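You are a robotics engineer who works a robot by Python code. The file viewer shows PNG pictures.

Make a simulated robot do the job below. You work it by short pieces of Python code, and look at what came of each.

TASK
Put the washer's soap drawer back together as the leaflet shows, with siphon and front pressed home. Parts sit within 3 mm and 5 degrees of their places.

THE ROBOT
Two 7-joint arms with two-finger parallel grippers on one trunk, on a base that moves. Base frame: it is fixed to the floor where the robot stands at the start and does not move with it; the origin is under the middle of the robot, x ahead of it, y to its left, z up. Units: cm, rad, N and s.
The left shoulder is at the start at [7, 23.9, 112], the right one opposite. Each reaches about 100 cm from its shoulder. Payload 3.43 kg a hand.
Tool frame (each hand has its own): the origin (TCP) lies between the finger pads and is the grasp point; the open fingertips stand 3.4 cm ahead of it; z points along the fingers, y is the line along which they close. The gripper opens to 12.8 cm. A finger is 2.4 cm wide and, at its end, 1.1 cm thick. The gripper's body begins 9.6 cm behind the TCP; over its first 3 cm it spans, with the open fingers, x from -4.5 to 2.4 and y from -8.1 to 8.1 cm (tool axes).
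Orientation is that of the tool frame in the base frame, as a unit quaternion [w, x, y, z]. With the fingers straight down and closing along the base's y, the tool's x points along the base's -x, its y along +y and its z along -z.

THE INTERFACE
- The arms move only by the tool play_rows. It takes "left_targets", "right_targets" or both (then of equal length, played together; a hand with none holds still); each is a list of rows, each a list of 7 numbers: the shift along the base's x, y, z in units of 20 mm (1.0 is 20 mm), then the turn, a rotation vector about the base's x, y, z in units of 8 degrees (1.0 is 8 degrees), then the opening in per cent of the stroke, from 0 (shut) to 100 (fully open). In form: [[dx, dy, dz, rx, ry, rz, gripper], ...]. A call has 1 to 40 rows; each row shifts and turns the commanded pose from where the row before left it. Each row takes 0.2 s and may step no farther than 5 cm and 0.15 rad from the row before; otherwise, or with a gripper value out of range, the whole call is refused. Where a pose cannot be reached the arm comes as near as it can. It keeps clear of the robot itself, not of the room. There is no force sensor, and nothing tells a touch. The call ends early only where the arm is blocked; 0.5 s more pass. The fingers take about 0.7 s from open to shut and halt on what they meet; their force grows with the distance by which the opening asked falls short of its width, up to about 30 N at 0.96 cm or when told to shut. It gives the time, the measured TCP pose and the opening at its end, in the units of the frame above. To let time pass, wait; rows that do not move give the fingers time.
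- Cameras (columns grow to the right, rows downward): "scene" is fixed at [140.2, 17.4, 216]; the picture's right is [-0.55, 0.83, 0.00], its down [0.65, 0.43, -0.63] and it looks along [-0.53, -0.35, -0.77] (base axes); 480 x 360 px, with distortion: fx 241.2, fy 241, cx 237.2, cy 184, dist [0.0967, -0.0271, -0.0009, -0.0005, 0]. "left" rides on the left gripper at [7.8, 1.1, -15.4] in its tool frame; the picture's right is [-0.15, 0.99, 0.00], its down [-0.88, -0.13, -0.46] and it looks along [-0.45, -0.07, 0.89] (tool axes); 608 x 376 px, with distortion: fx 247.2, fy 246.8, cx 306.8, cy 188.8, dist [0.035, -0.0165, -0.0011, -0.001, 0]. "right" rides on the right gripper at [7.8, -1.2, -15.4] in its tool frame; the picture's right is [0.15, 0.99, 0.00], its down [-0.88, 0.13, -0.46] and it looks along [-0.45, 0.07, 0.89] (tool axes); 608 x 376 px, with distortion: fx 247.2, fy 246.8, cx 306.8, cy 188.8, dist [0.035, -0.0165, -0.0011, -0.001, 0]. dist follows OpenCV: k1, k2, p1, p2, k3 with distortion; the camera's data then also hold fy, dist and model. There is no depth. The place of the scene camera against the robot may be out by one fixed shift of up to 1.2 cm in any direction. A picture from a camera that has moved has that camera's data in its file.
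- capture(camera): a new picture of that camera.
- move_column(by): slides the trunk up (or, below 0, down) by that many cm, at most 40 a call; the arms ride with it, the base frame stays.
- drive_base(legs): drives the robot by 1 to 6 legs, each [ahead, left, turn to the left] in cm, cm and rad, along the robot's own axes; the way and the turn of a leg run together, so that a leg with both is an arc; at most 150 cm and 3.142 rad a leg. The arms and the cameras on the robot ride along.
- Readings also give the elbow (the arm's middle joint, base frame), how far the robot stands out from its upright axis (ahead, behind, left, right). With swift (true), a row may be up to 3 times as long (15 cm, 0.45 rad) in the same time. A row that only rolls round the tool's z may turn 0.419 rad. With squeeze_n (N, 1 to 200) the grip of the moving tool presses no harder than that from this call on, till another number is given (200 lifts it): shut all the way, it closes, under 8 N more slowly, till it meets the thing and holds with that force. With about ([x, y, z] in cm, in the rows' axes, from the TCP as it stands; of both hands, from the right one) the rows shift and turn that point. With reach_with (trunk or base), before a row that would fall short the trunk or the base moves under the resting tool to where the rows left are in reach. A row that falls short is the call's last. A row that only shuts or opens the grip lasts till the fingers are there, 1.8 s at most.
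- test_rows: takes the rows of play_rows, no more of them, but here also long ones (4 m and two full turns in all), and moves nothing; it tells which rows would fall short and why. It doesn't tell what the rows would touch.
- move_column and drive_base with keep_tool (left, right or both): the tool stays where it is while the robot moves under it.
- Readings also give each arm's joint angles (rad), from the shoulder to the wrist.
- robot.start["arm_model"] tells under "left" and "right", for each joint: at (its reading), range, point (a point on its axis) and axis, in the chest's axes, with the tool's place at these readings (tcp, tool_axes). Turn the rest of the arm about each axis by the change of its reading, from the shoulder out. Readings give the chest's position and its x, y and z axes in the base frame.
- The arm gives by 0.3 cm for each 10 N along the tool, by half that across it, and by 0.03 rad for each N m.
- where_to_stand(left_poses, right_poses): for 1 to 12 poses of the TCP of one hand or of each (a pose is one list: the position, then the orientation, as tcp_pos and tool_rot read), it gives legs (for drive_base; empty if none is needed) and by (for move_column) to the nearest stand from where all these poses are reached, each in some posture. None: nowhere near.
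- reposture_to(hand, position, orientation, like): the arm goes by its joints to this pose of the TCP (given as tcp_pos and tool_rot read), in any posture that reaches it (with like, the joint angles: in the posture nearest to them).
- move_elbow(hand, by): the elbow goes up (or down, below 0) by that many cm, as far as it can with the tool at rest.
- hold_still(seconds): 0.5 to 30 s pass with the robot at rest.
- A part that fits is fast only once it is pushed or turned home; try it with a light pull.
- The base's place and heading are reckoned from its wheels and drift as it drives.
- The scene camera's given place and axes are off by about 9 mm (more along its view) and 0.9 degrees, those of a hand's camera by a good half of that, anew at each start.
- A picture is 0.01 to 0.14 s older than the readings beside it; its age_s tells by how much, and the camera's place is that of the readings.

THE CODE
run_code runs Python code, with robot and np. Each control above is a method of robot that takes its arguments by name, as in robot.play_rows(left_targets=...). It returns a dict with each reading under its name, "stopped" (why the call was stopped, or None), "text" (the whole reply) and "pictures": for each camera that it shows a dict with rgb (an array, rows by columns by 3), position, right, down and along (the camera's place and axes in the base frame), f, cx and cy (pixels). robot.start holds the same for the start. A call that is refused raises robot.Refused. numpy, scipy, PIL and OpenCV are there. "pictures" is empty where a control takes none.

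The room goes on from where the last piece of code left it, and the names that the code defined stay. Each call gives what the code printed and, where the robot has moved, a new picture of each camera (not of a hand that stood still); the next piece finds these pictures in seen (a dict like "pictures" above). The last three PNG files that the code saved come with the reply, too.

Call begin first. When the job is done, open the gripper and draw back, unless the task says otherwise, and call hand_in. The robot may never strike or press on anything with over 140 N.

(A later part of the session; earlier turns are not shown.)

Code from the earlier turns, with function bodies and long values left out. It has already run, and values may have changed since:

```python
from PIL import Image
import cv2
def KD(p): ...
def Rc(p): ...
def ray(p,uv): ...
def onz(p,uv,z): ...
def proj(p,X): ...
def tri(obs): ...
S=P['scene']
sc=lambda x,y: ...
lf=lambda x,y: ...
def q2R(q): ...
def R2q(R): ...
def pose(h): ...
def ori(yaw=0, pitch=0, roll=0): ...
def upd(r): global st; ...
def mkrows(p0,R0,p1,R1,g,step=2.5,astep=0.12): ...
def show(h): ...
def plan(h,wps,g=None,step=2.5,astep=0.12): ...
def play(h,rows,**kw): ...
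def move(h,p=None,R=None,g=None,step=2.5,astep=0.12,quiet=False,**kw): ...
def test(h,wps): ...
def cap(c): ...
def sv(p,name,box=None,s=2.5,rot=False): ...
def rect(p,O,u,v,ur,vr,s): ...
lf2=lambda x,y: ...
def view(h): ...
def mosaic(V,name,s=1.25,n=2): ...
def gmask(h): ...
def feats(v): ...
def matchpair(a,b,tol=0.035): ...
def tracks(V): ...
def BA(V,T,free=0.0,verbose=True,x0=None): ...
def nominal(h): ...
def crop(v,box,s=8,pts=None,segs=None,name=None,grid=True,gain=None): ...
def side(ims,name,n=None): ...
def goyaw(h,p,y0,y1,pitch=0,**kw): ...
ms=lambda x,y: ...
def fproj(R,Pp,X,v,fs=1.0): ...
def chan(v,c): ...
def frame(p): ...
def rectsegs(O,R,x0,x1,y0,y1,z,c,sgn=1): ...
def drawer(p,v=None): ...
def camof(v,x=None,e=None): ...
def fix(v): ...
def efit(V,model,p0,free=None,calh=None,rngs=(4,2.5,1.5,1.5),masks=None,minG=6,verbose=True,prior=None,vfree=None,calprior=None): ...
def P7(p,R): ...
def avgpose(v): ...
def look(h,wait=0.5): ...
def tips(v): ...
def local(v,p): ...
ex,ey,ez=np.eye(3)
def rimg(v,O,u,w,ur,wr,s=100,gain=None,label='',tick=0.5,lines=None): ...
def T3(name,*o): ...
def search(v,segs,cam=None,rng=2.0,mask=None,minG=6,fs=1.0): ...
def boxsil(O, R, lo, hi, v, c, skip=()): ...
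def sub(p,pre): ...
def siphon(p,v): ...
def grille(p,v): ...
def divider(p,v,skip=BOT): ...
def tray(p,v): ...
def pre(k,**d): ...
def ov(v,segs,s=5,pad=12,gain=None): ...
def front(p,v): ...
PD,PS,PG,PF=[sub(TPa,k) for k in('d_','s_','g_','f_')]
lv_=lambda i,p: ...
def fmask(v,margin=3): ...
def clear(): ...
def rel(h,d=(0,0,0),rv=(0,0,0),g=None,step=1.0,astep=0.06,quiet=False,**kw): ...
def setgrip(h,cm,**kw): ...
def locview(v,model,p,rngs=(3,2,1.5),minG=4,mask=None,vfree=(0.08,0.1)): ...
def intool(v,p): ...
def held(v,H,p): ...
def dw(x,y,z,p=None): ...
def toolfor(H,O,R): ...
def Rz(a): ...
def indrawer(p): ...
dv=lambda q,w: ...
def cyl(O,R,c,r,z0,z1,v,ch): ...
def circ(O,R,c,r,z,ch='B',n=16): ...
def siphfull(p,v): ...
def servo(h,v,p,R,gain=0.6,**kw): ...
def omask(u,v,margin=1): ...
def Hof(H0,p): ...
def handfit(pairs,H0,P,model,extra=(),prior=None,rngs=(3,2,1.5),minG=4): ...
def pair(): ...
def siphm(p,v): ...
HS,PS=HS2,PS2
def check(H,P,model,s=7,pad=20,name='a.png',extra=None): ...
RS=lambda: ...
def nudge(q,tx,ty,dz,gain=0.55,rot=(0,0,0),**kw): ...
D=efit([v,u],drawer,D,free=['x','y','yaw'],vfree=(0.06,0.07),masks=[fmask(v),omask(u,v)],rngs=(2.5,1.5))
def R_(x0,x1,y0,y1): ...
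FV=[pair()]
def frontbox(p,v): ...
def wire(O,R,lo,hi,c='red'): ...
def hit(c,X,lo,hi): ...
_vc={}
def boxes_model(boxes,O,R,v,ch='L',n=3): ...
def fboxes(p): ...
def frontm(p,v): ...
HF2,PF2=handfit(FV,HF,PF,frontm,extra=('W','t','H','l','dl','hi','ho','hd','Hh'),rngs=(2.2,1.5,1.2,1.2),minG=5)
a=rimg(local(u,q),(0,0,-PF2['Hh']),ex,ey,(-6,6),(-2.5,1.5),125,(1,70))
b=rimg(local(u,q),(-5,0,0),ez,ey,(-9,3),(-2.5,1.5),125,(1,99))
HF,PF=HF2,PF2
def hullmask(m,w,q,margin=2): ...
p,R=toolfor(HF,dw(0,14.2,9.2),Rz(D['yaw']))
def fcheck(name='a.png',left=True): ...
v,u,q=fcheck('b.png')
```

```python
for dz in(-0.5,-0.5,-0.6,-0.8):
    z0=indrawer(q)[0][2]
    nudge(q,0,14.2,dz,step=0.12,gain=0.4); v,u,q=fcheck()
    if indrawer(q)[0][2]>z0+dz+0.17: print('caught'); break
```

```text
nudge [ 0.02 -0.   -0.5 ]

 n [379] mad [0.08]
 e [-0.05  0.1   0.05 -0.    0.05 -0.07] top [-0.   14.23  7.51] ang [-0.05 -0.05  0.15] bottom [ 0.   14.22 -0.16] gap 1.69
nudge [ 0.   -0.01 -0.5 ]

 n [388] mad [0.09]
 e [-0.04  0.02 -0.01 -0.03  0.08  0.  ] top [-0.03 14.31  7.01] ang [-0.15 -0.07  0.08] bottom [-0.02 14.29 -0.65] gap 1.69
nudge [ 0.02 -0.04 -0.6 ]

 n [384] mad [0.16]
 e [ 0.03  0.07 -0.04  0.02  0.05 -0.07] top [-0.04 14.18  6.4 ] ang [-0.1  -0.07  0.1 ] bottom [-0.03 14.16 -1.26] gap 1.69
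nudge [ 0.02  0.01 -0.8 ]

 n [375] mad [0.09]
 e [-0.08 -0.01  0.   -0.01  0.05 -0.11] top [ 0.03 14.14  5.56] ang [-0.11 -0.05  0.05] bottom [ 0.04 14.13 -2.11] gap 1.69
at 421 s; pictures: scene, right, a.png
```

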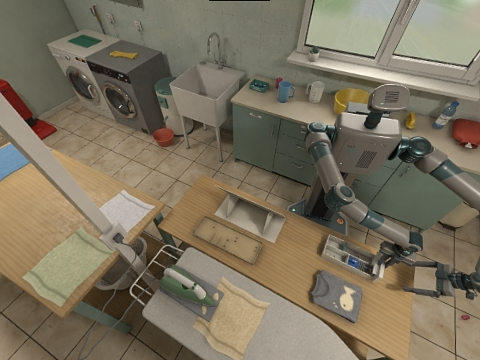

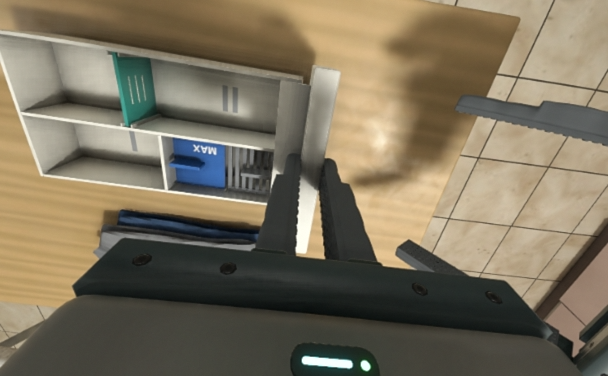

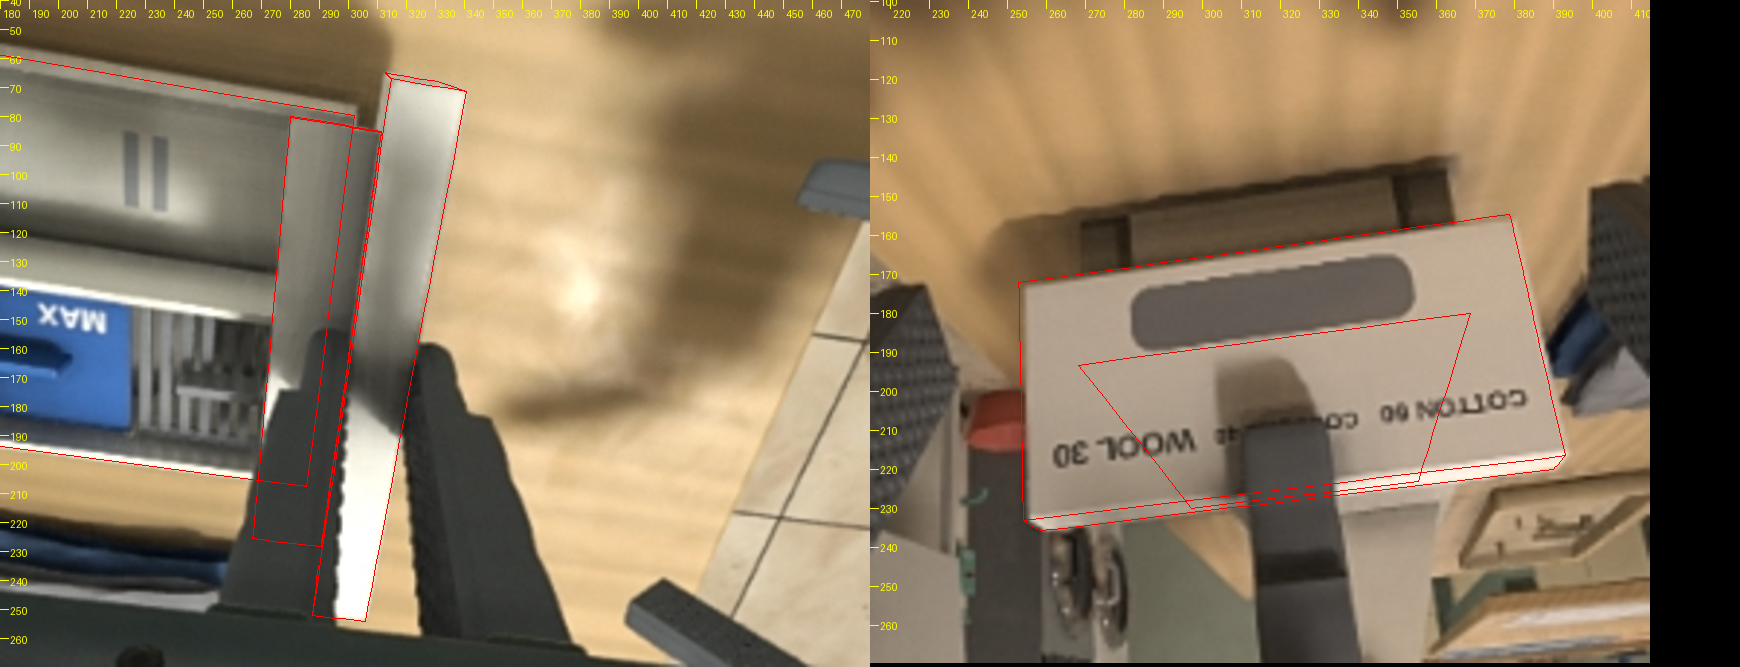

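```python
ok=True
for dz in(-1.2,-1.0,-0.5):
    z0=indrawer(q)[0][2]
    nudge(q,0,14.17,dz,step=0.15,gain=0.3); v,u,q=fcheck()
    if indrawer(q)[0][2]>z0+dz+0.2: print('resists'); ok=False; break
zc=z0+dz if not ok else indrawer(q)[0][2]
if ok:
  for k in range(6):
    r=rel('right',(0,0,-0.3),step=0.15,quiet=True); zc-=0.3
    v,u,q=fcheck('b.png'); z=indrawer(q)[0][2]; print('zc',round(zc,2),'z',round(z,2),'F',round((z-zc)/0.03,1))
    if r['stopped'] or z-zc>0.7: break
```

```text
nudge [-0.01  0.01 -1.2 ]

 n [352] mad [0.1]
 e [ 0.01 -0.05  0.04 -0.01  0.03 -0.22] top [-0.03 14.12  4.42] ang [-0.07 -0.1  -0.03] bottom [-0.02 14.11 -3.25] gap 1.69
nudge [ 0.01  0.02 -1.  ]

 n [334] mad [0.1]
 e [-0.06  0.08  0.01 -0.01  0.04 -0.16] top [ 0.07 14.16  3.48] ang [-0.1   0.01  0.01] bottom [ 0.07 14.15 -4.19] gap 1.69
nudge [-0.02  0.   -0.5 ]

 n [315] mad [0.09]
 e [ 0.03 -0.01 -0.03 -0.02  0.03 -0.15] top [-0.03 14.16  2.9 ] ang [-0.11 -0.16 -0.01] bottom [-0.01 14.15 -4.76] gap 1.69

 n [313] mad [0.1]
 e [ 0.03  0.03 -0.02  0.01  0.03 -0.21] top [ 0.03 14.15  2.65] ang [-0.09 -0.09 -0.05] bottom [ 0.04 14.14 -5.01] gap 1.69
zc 2.6 z 2.65 F 1.6

 n [299] mad [0.09]
 e [ 0.01 -0.04  0.02  0.02  0.04 -0.2 ] top [-0.02 14.12  2.37] ang [-0.06 -0.09 -0.01] bottom [-0.01 14.11 -5.3 ] gap 1.69
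zc 2.3 z 2.37 F 2.2

 n [299] mad [0.1]
 e [ 0.01  0.02 -0.03  0.03  0.03 -0.25] top [ 0.01 14.12  2.31] ang [ 0.31 -0.15 -0.07] bottom [ 0.03 14.16 -5.36] gap 1.69
zc 2.0 z 2.31 F 10.1

 n [299] mad [0.1]
 e [ 0.02 -0.08  0.    0.1   0.03 -0.35] top [ 0.02 14.12  2.29] ang [ 0.23 -0.08 -0.1 ] bottom [ 0.03 14.15 -5.38] gap 1.69
zc 1.7 z 2.29 F 19.5

 n [301] mad [0.12]
 e [ 0.08 -0.2  -0.14  0.28  0.09 -0.39] top [ 0.04 14.14  2.25] ang [ 0.08 -0.03 -0.17] bottom [ 0.04 14.15 -5.42] gap 1.69
zc 1.4 z 2.25 F 28.0
at 433 s; pictures: scene, right, a.png, b.png
```

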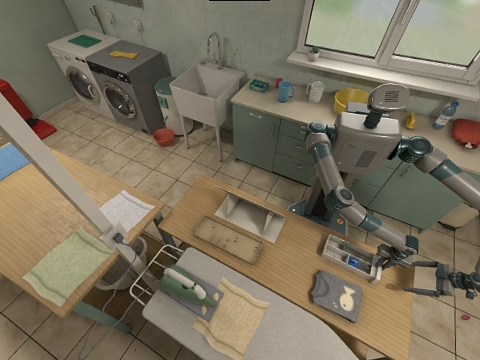

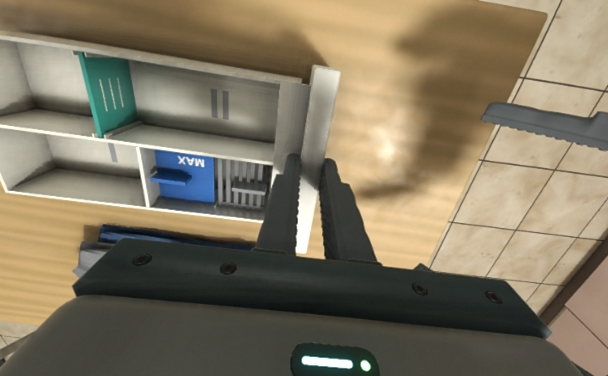

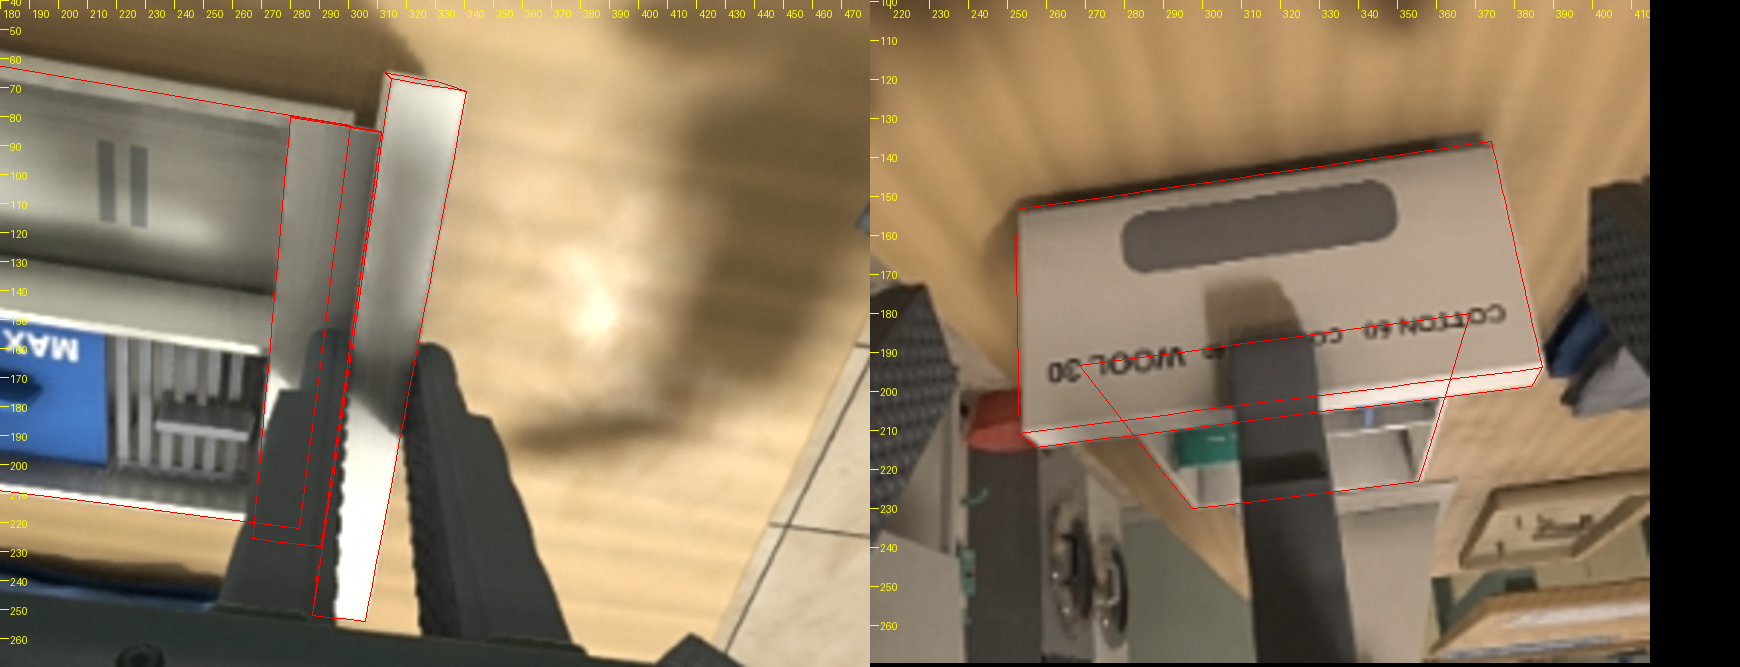

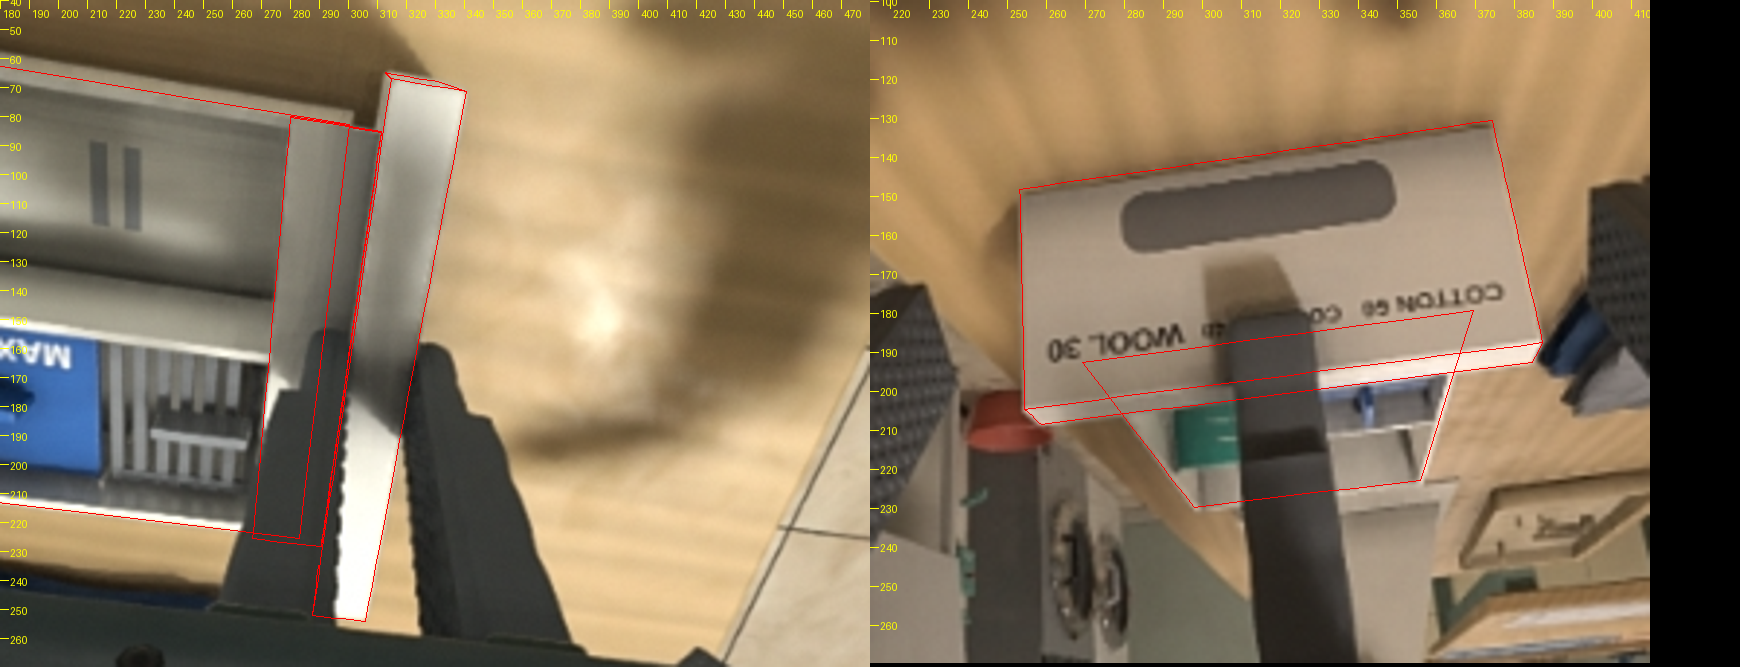

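```python
rel('right',(0,0,0.9),step=0.3,quiet=True); v0,u0,q=fcheck('a.png')
rel('right',(0,0,0.5),step=0.1,quiet=True)
v=look('right'); u=look('left',0); q=held(v,HF,PF)
dd=efit([v],drawer,D,free=['x','y','z','yaw','rx','ry'],rngs=(5,3,2,1.5),masks=[hullmask(fmask(v),v,q)],minG=4)
O,R=frame(dd); print('front top rel drawer',R.T@(frame(q)[0]-O),'world z',q['z']-D['z'])
side([crop(w,(215,100,415,270),3.9) for w in (u0,u)],'a.png')
side([crop(w,(0,20,400,240),1.95) for w in (v0,v)],'b.png')
```

```text
n [294] mad [0.09]
 e [ 0.22 -0.1  -0.1   0.04 -0.05 -0.23] top [ 0.01 14.13  2.32] ang [ 0.26 -0.07 -0.09] bottom [ 0.02 14.17 -5.35] gap 1.69
x=60.514(0.008) y=36.689(0.013) z=85.735(0.024) yaw=5.281(0.038) rx=0.352(0.072) ry=0.336(0.159)
 n [301] mad [0.1]
front top rel drawer [ 0.03 14.13  2.29] world z 2.6832251799008873
at 436 s; pictures: scene, right, a.png, b.png
```

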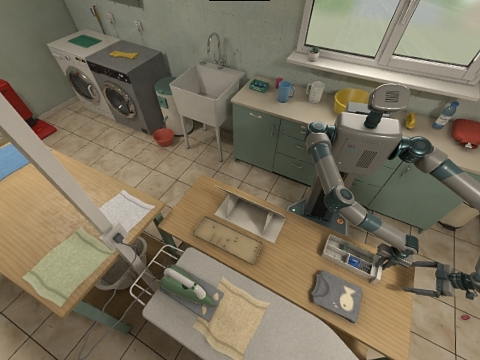

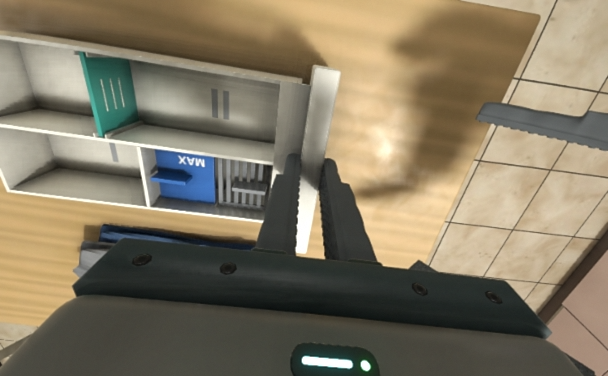

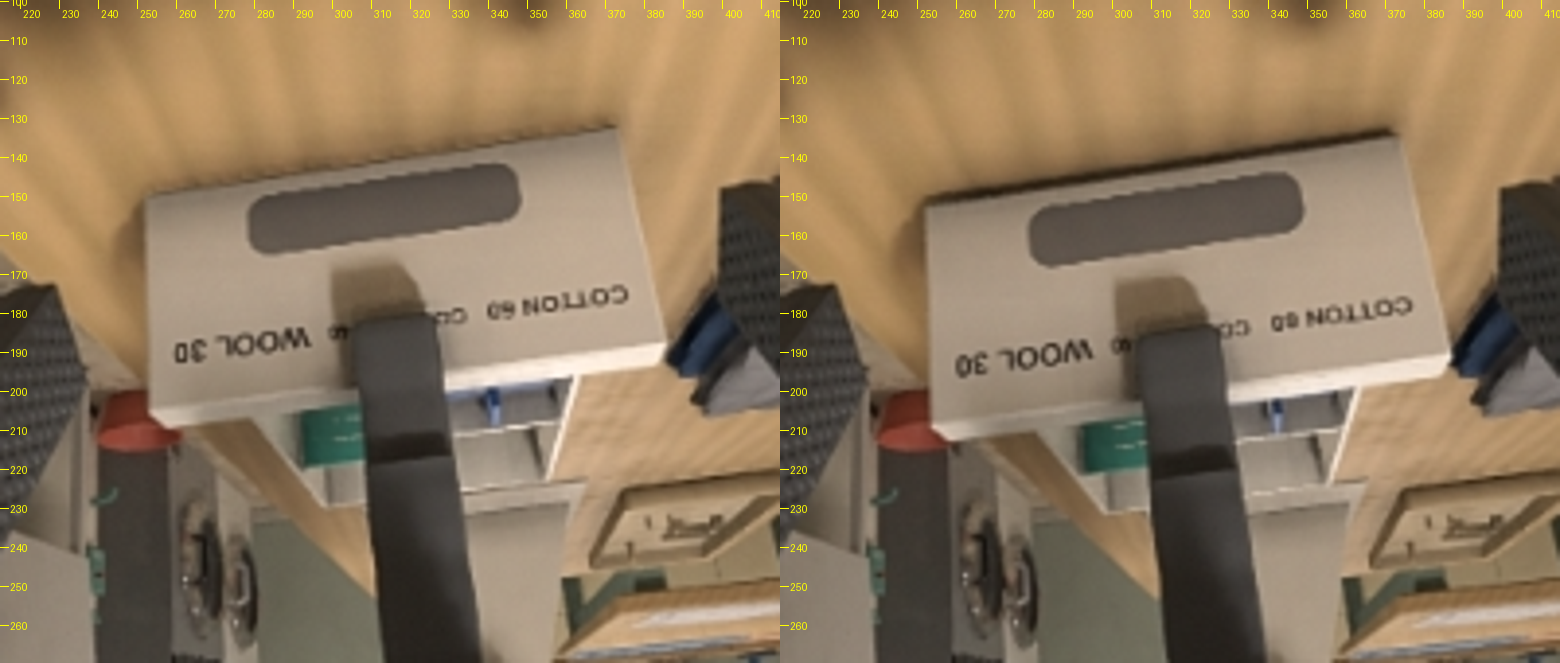

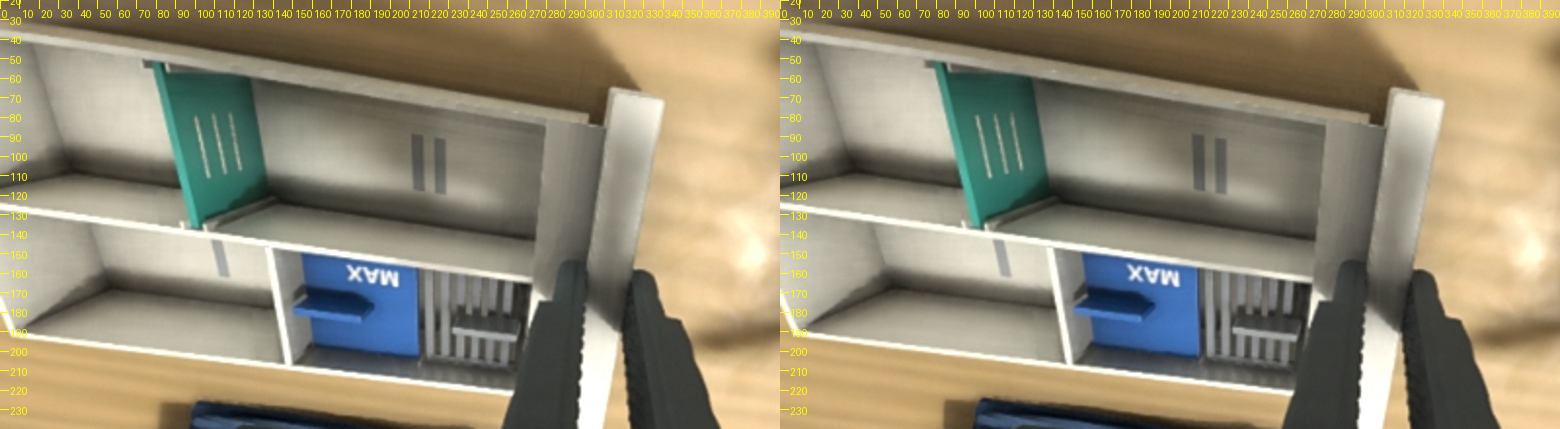

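```python
rel('right',(0,0,-0.45),step=0.1,quiet=True)
setgrip('right',3.4); rel('right',(0,0,3),step=0.6,quiet=True); rel('right',(0,0,5),step=1.5,quiet=True)
setgrip('right',12.8)
EV=[]
for p,R in [(dw(1,3,11),ori(5,-20)),(dw(-2,5,11),ori(5,15)),(dw(1,0,11),ori(-85,0))]:
    move('right',p,R); EV.append(look('right'))
D=efit(EV,drawer,D,free=['x','y','z','yaw'],vfree=(0.06,0.07),masks=[fmask(w) for w in EV],rngs=(3,2,1.5))
def at(P,x,y,z,dy=0):
    o=dw(x,y,z); return dict(P,x=o[0],y=o[1],z=o[2],yaw=D['yaw']+dy,rx=0,ry=0)
_vc.clear()
ims=[]
for w in EV:
    sg=divider(at(PD,-3.1,-3,-0.15),w,())+siphon(at(PS,3.25,2.8,-1.6,180),w)+grille(at(PG,3.25,8.95,-1.6),w)+frontm(at(PF,0,14.14,2.3),w)
    ims.append(ov(w,sg,3.2,20))
side(ims,'a.png',2)
sv(EV[0],'b.png',box=(100,20,500,270),s=3.5,rot=True)
```

```text
gap 3.34
gap 12.8
right pos [61.19 39.72 96.5 ] z [-0.34, -0.021, -0.94] y [-0.088, 0.996, 0.009] gap 12.8 q [1.553, 0.047, -1.744, 1.374, -1.206, 1.401, -1.651] elb [67.64, 6.25, 124.78]
right pos [58.04 41.38 96.3 ] z [0.253, 0.023, -0.967] y [-0.085, 0.996, 0.001] gap 12.8 q [1.777, -0.108, -1.957, 1.751, -1.677, 1.26, -1.033] elb [64.66, 12.25, 133.2]
right pos [61.65 36.73 96.62] z [-0.001, -0.001, -1.0] y [0.996, 0.086, -0.001] gap 12.8 q [1.698, 0.084, -1.89, 1.689, -1.478, 1.25, 0.229] elb [68.54, 4.95, 130.78]
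x=60.535(0.039) y=36.804(0.040) z=85.418(0.037) yaw=5.175(0.045)
 n [315, 374, 368] mad [0.1, 0.13, 0.1]
at 450 s; pictures: scene, right, a.png, b.png
```

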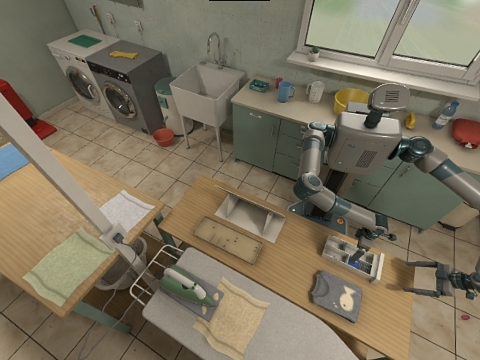

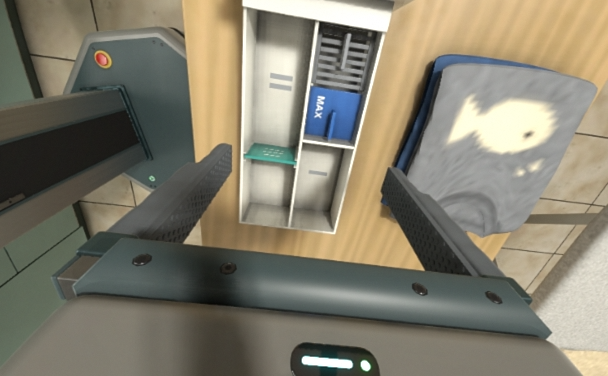

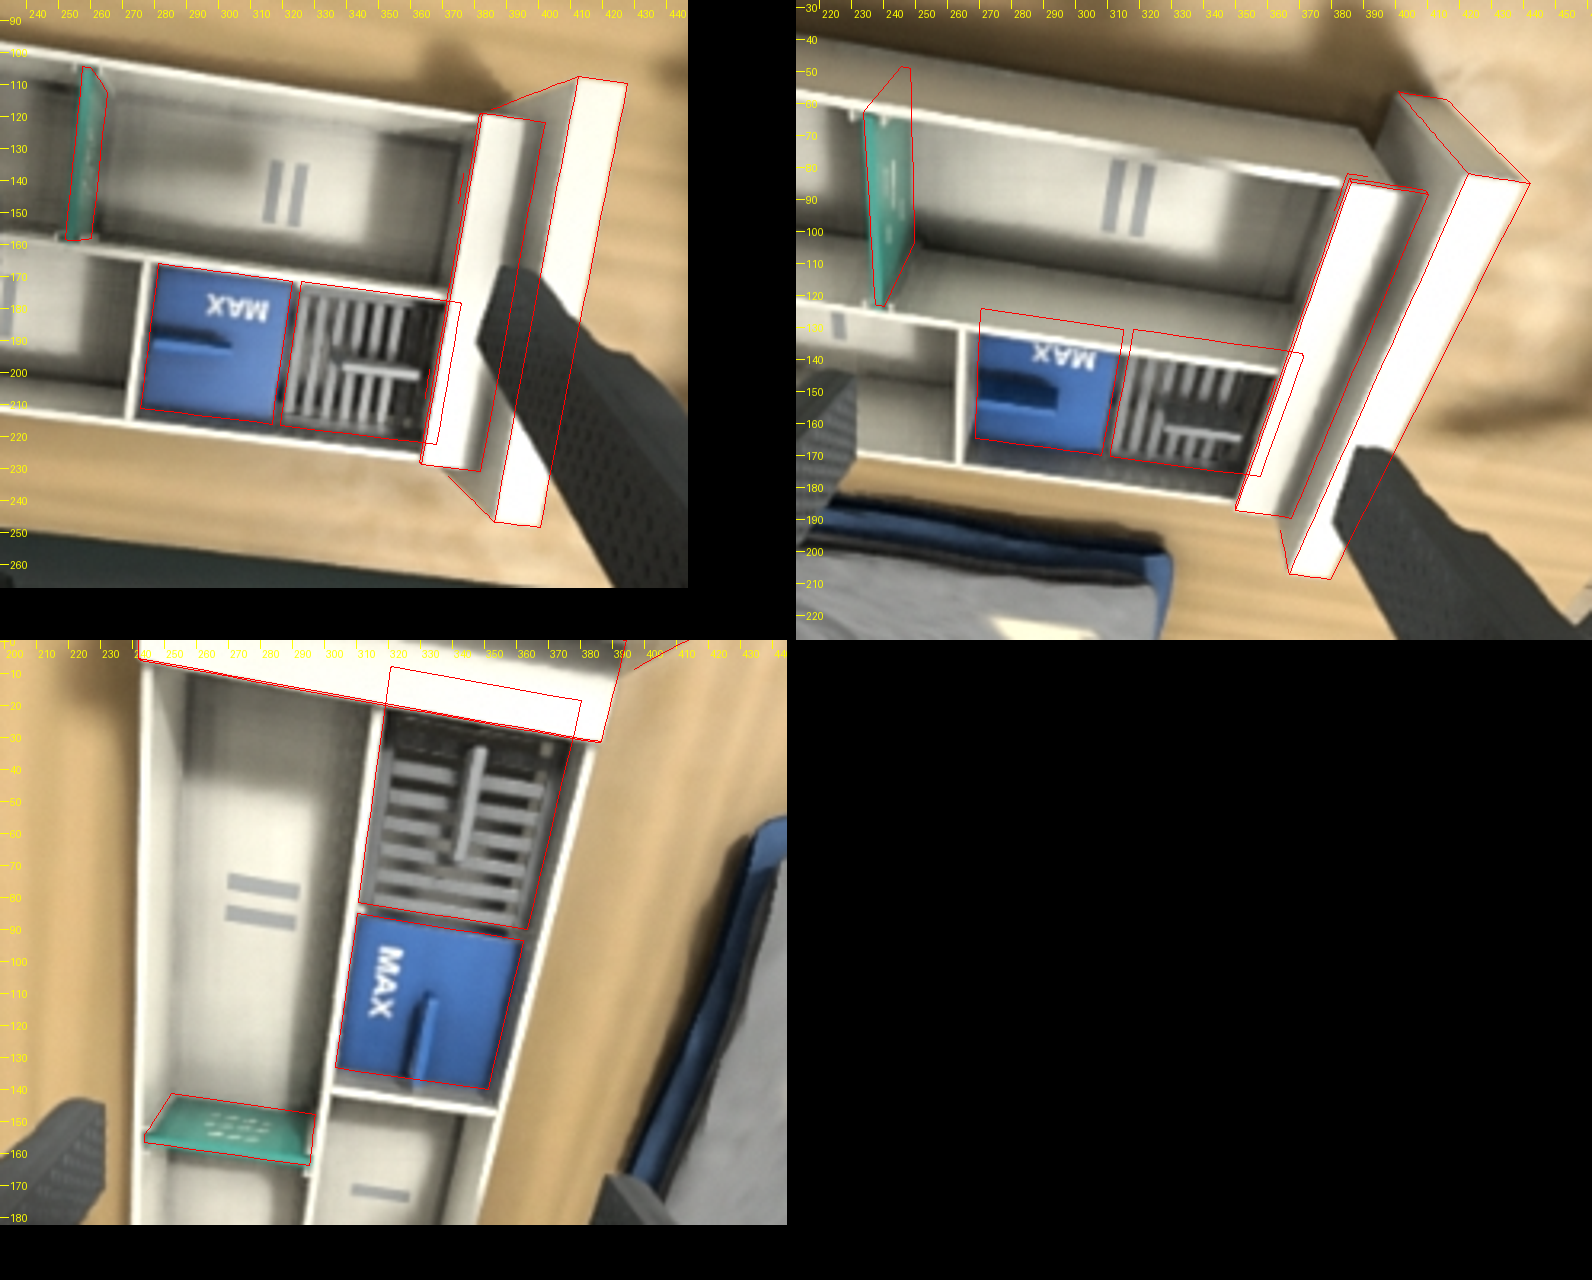

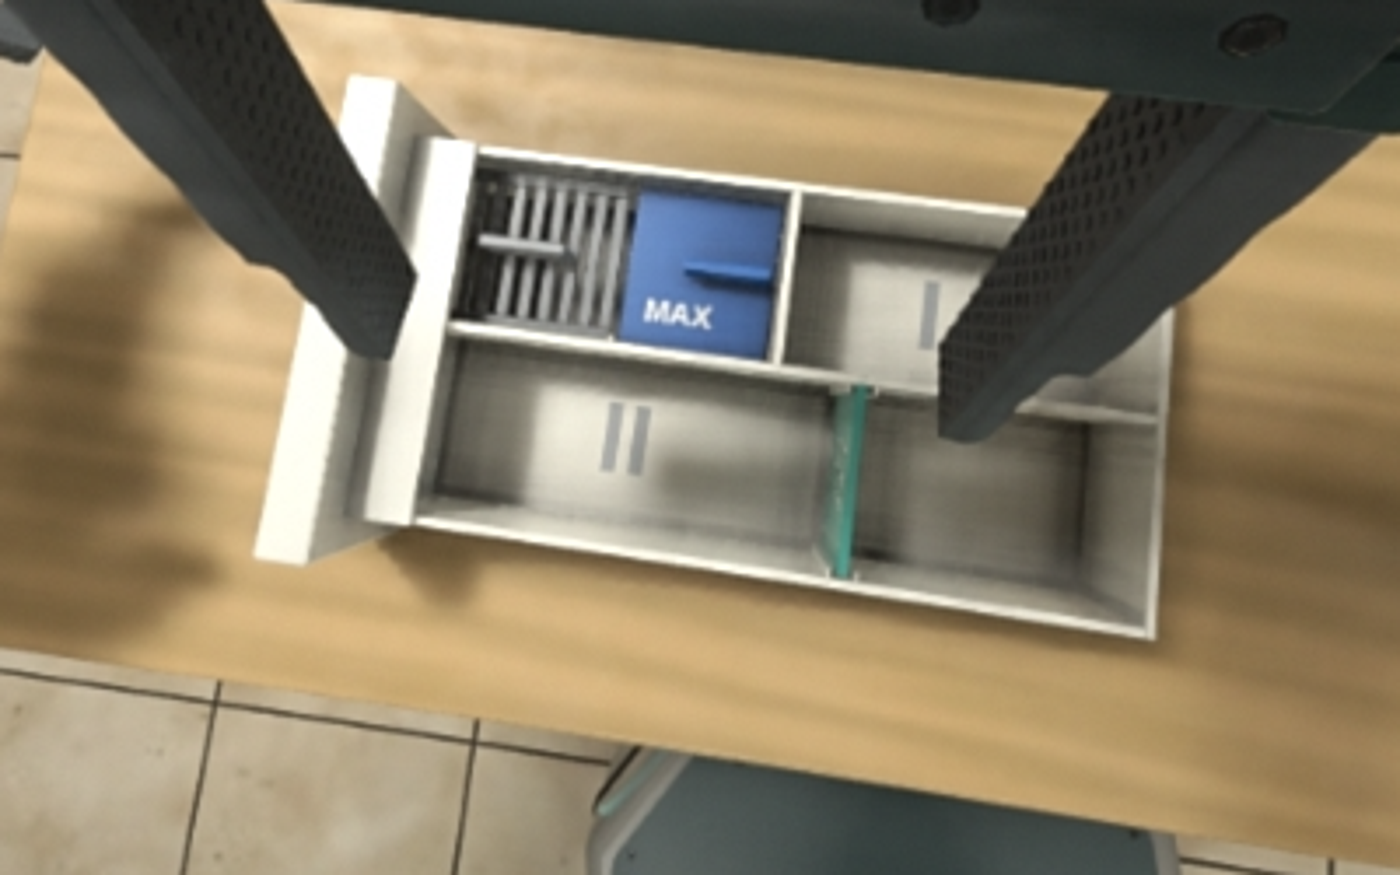

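```python
move('right',(56,20,120),ori(-40))
move('left',(52,68,112),ori(275,10))
upd(robot.hold_still(seconds=2))
s=cap('scene'); w=look('right')
side([Image.fromarray(a['rgb']).crop((130,165,430,345)).resize((1200,720),Image.BICUBIC) for a in (S,s)],'a.png',1)
```

```text
right pos [ 56.    20.01 120.03] z [0.004, -0.008, -1.0] y [0.646, 0.763, -0.004] gap 12.8 q [2.042, 0.463, -1.583, 2.142, -1.114, 1.518, -0.463] elb [65.96, -12.36, 143.93]
left pos [ 51.95  68.18 111.89] z [0.01, -0.172, -0.985] y [0.996, 0.087, -0.005] gap 12.8 q [1.672, 1.173, -1.445, 1.824, -1.318, 1.7, 2.035] elb [19.21, 79.71, 128.08]
at 458 s; pictures: scene, right, left, a.png
```

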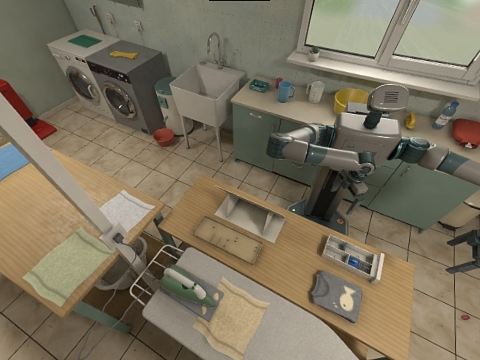

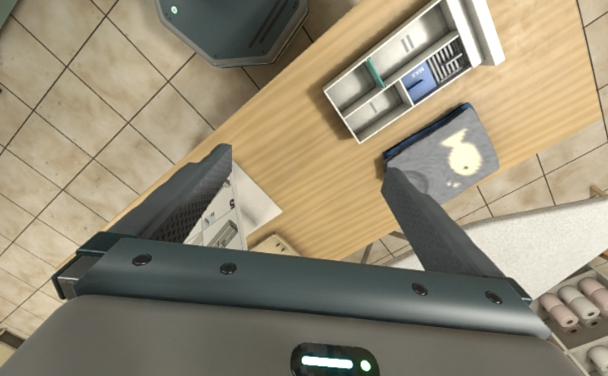

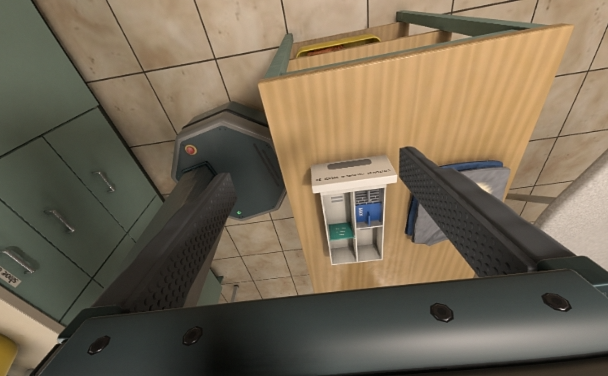

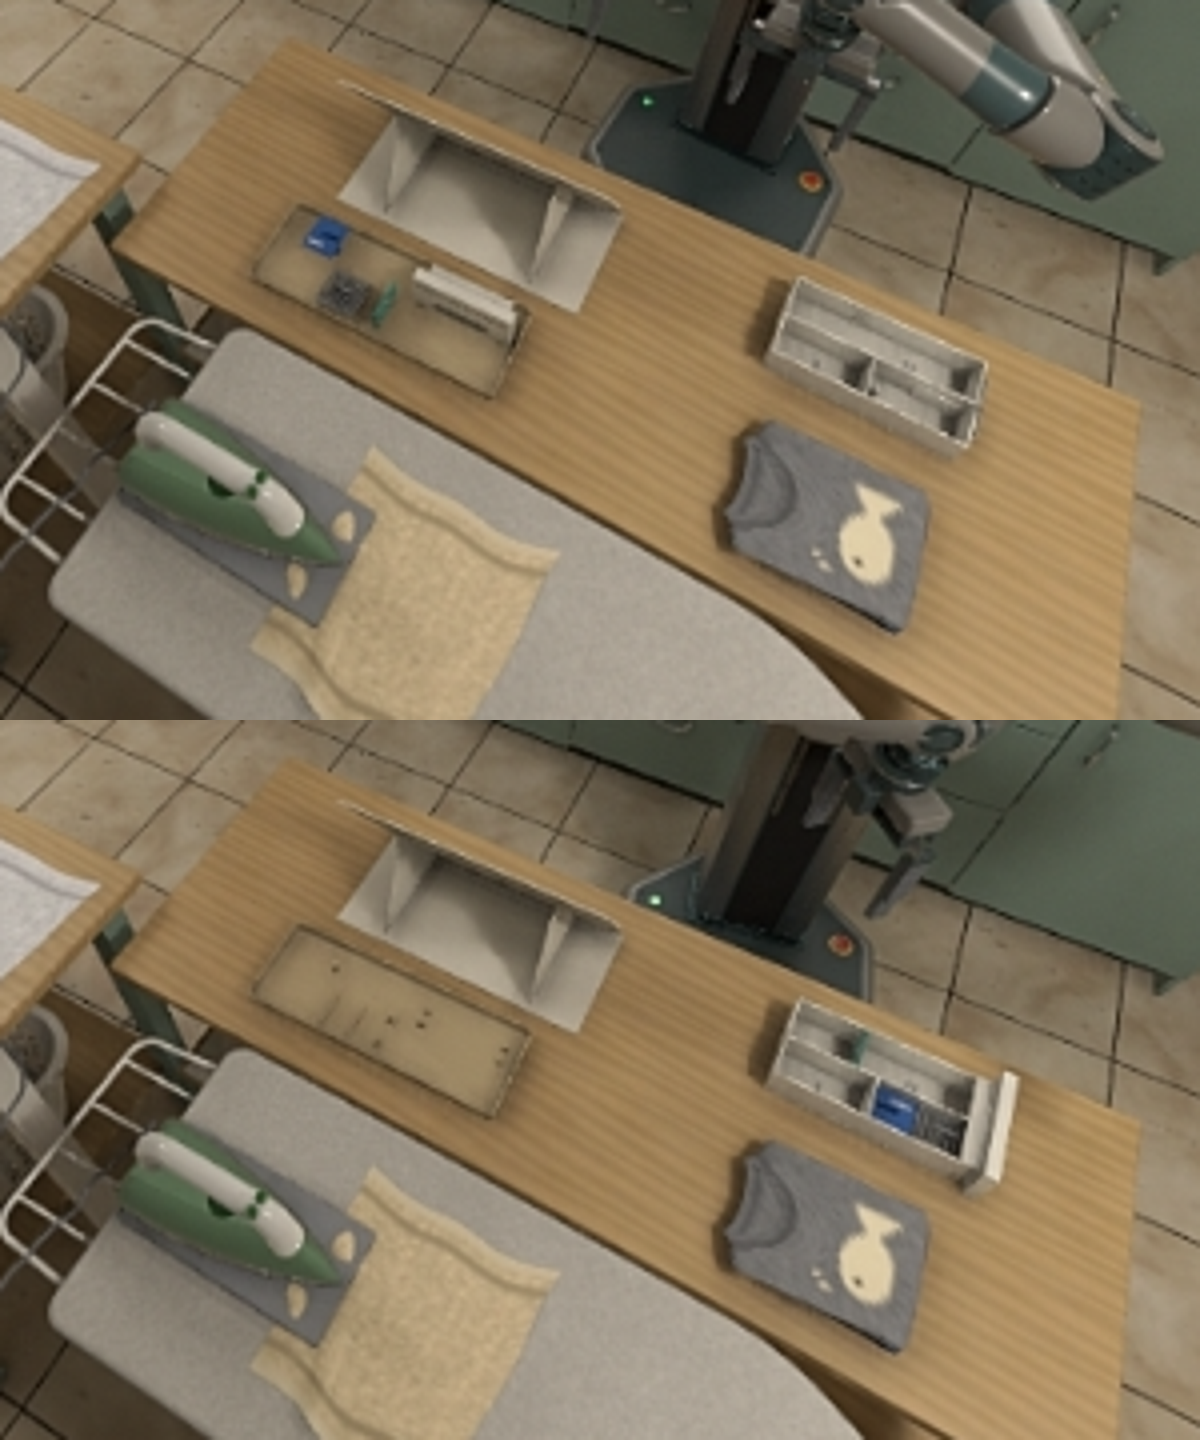

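Request:
hand_in()

```text
Handed in.
```

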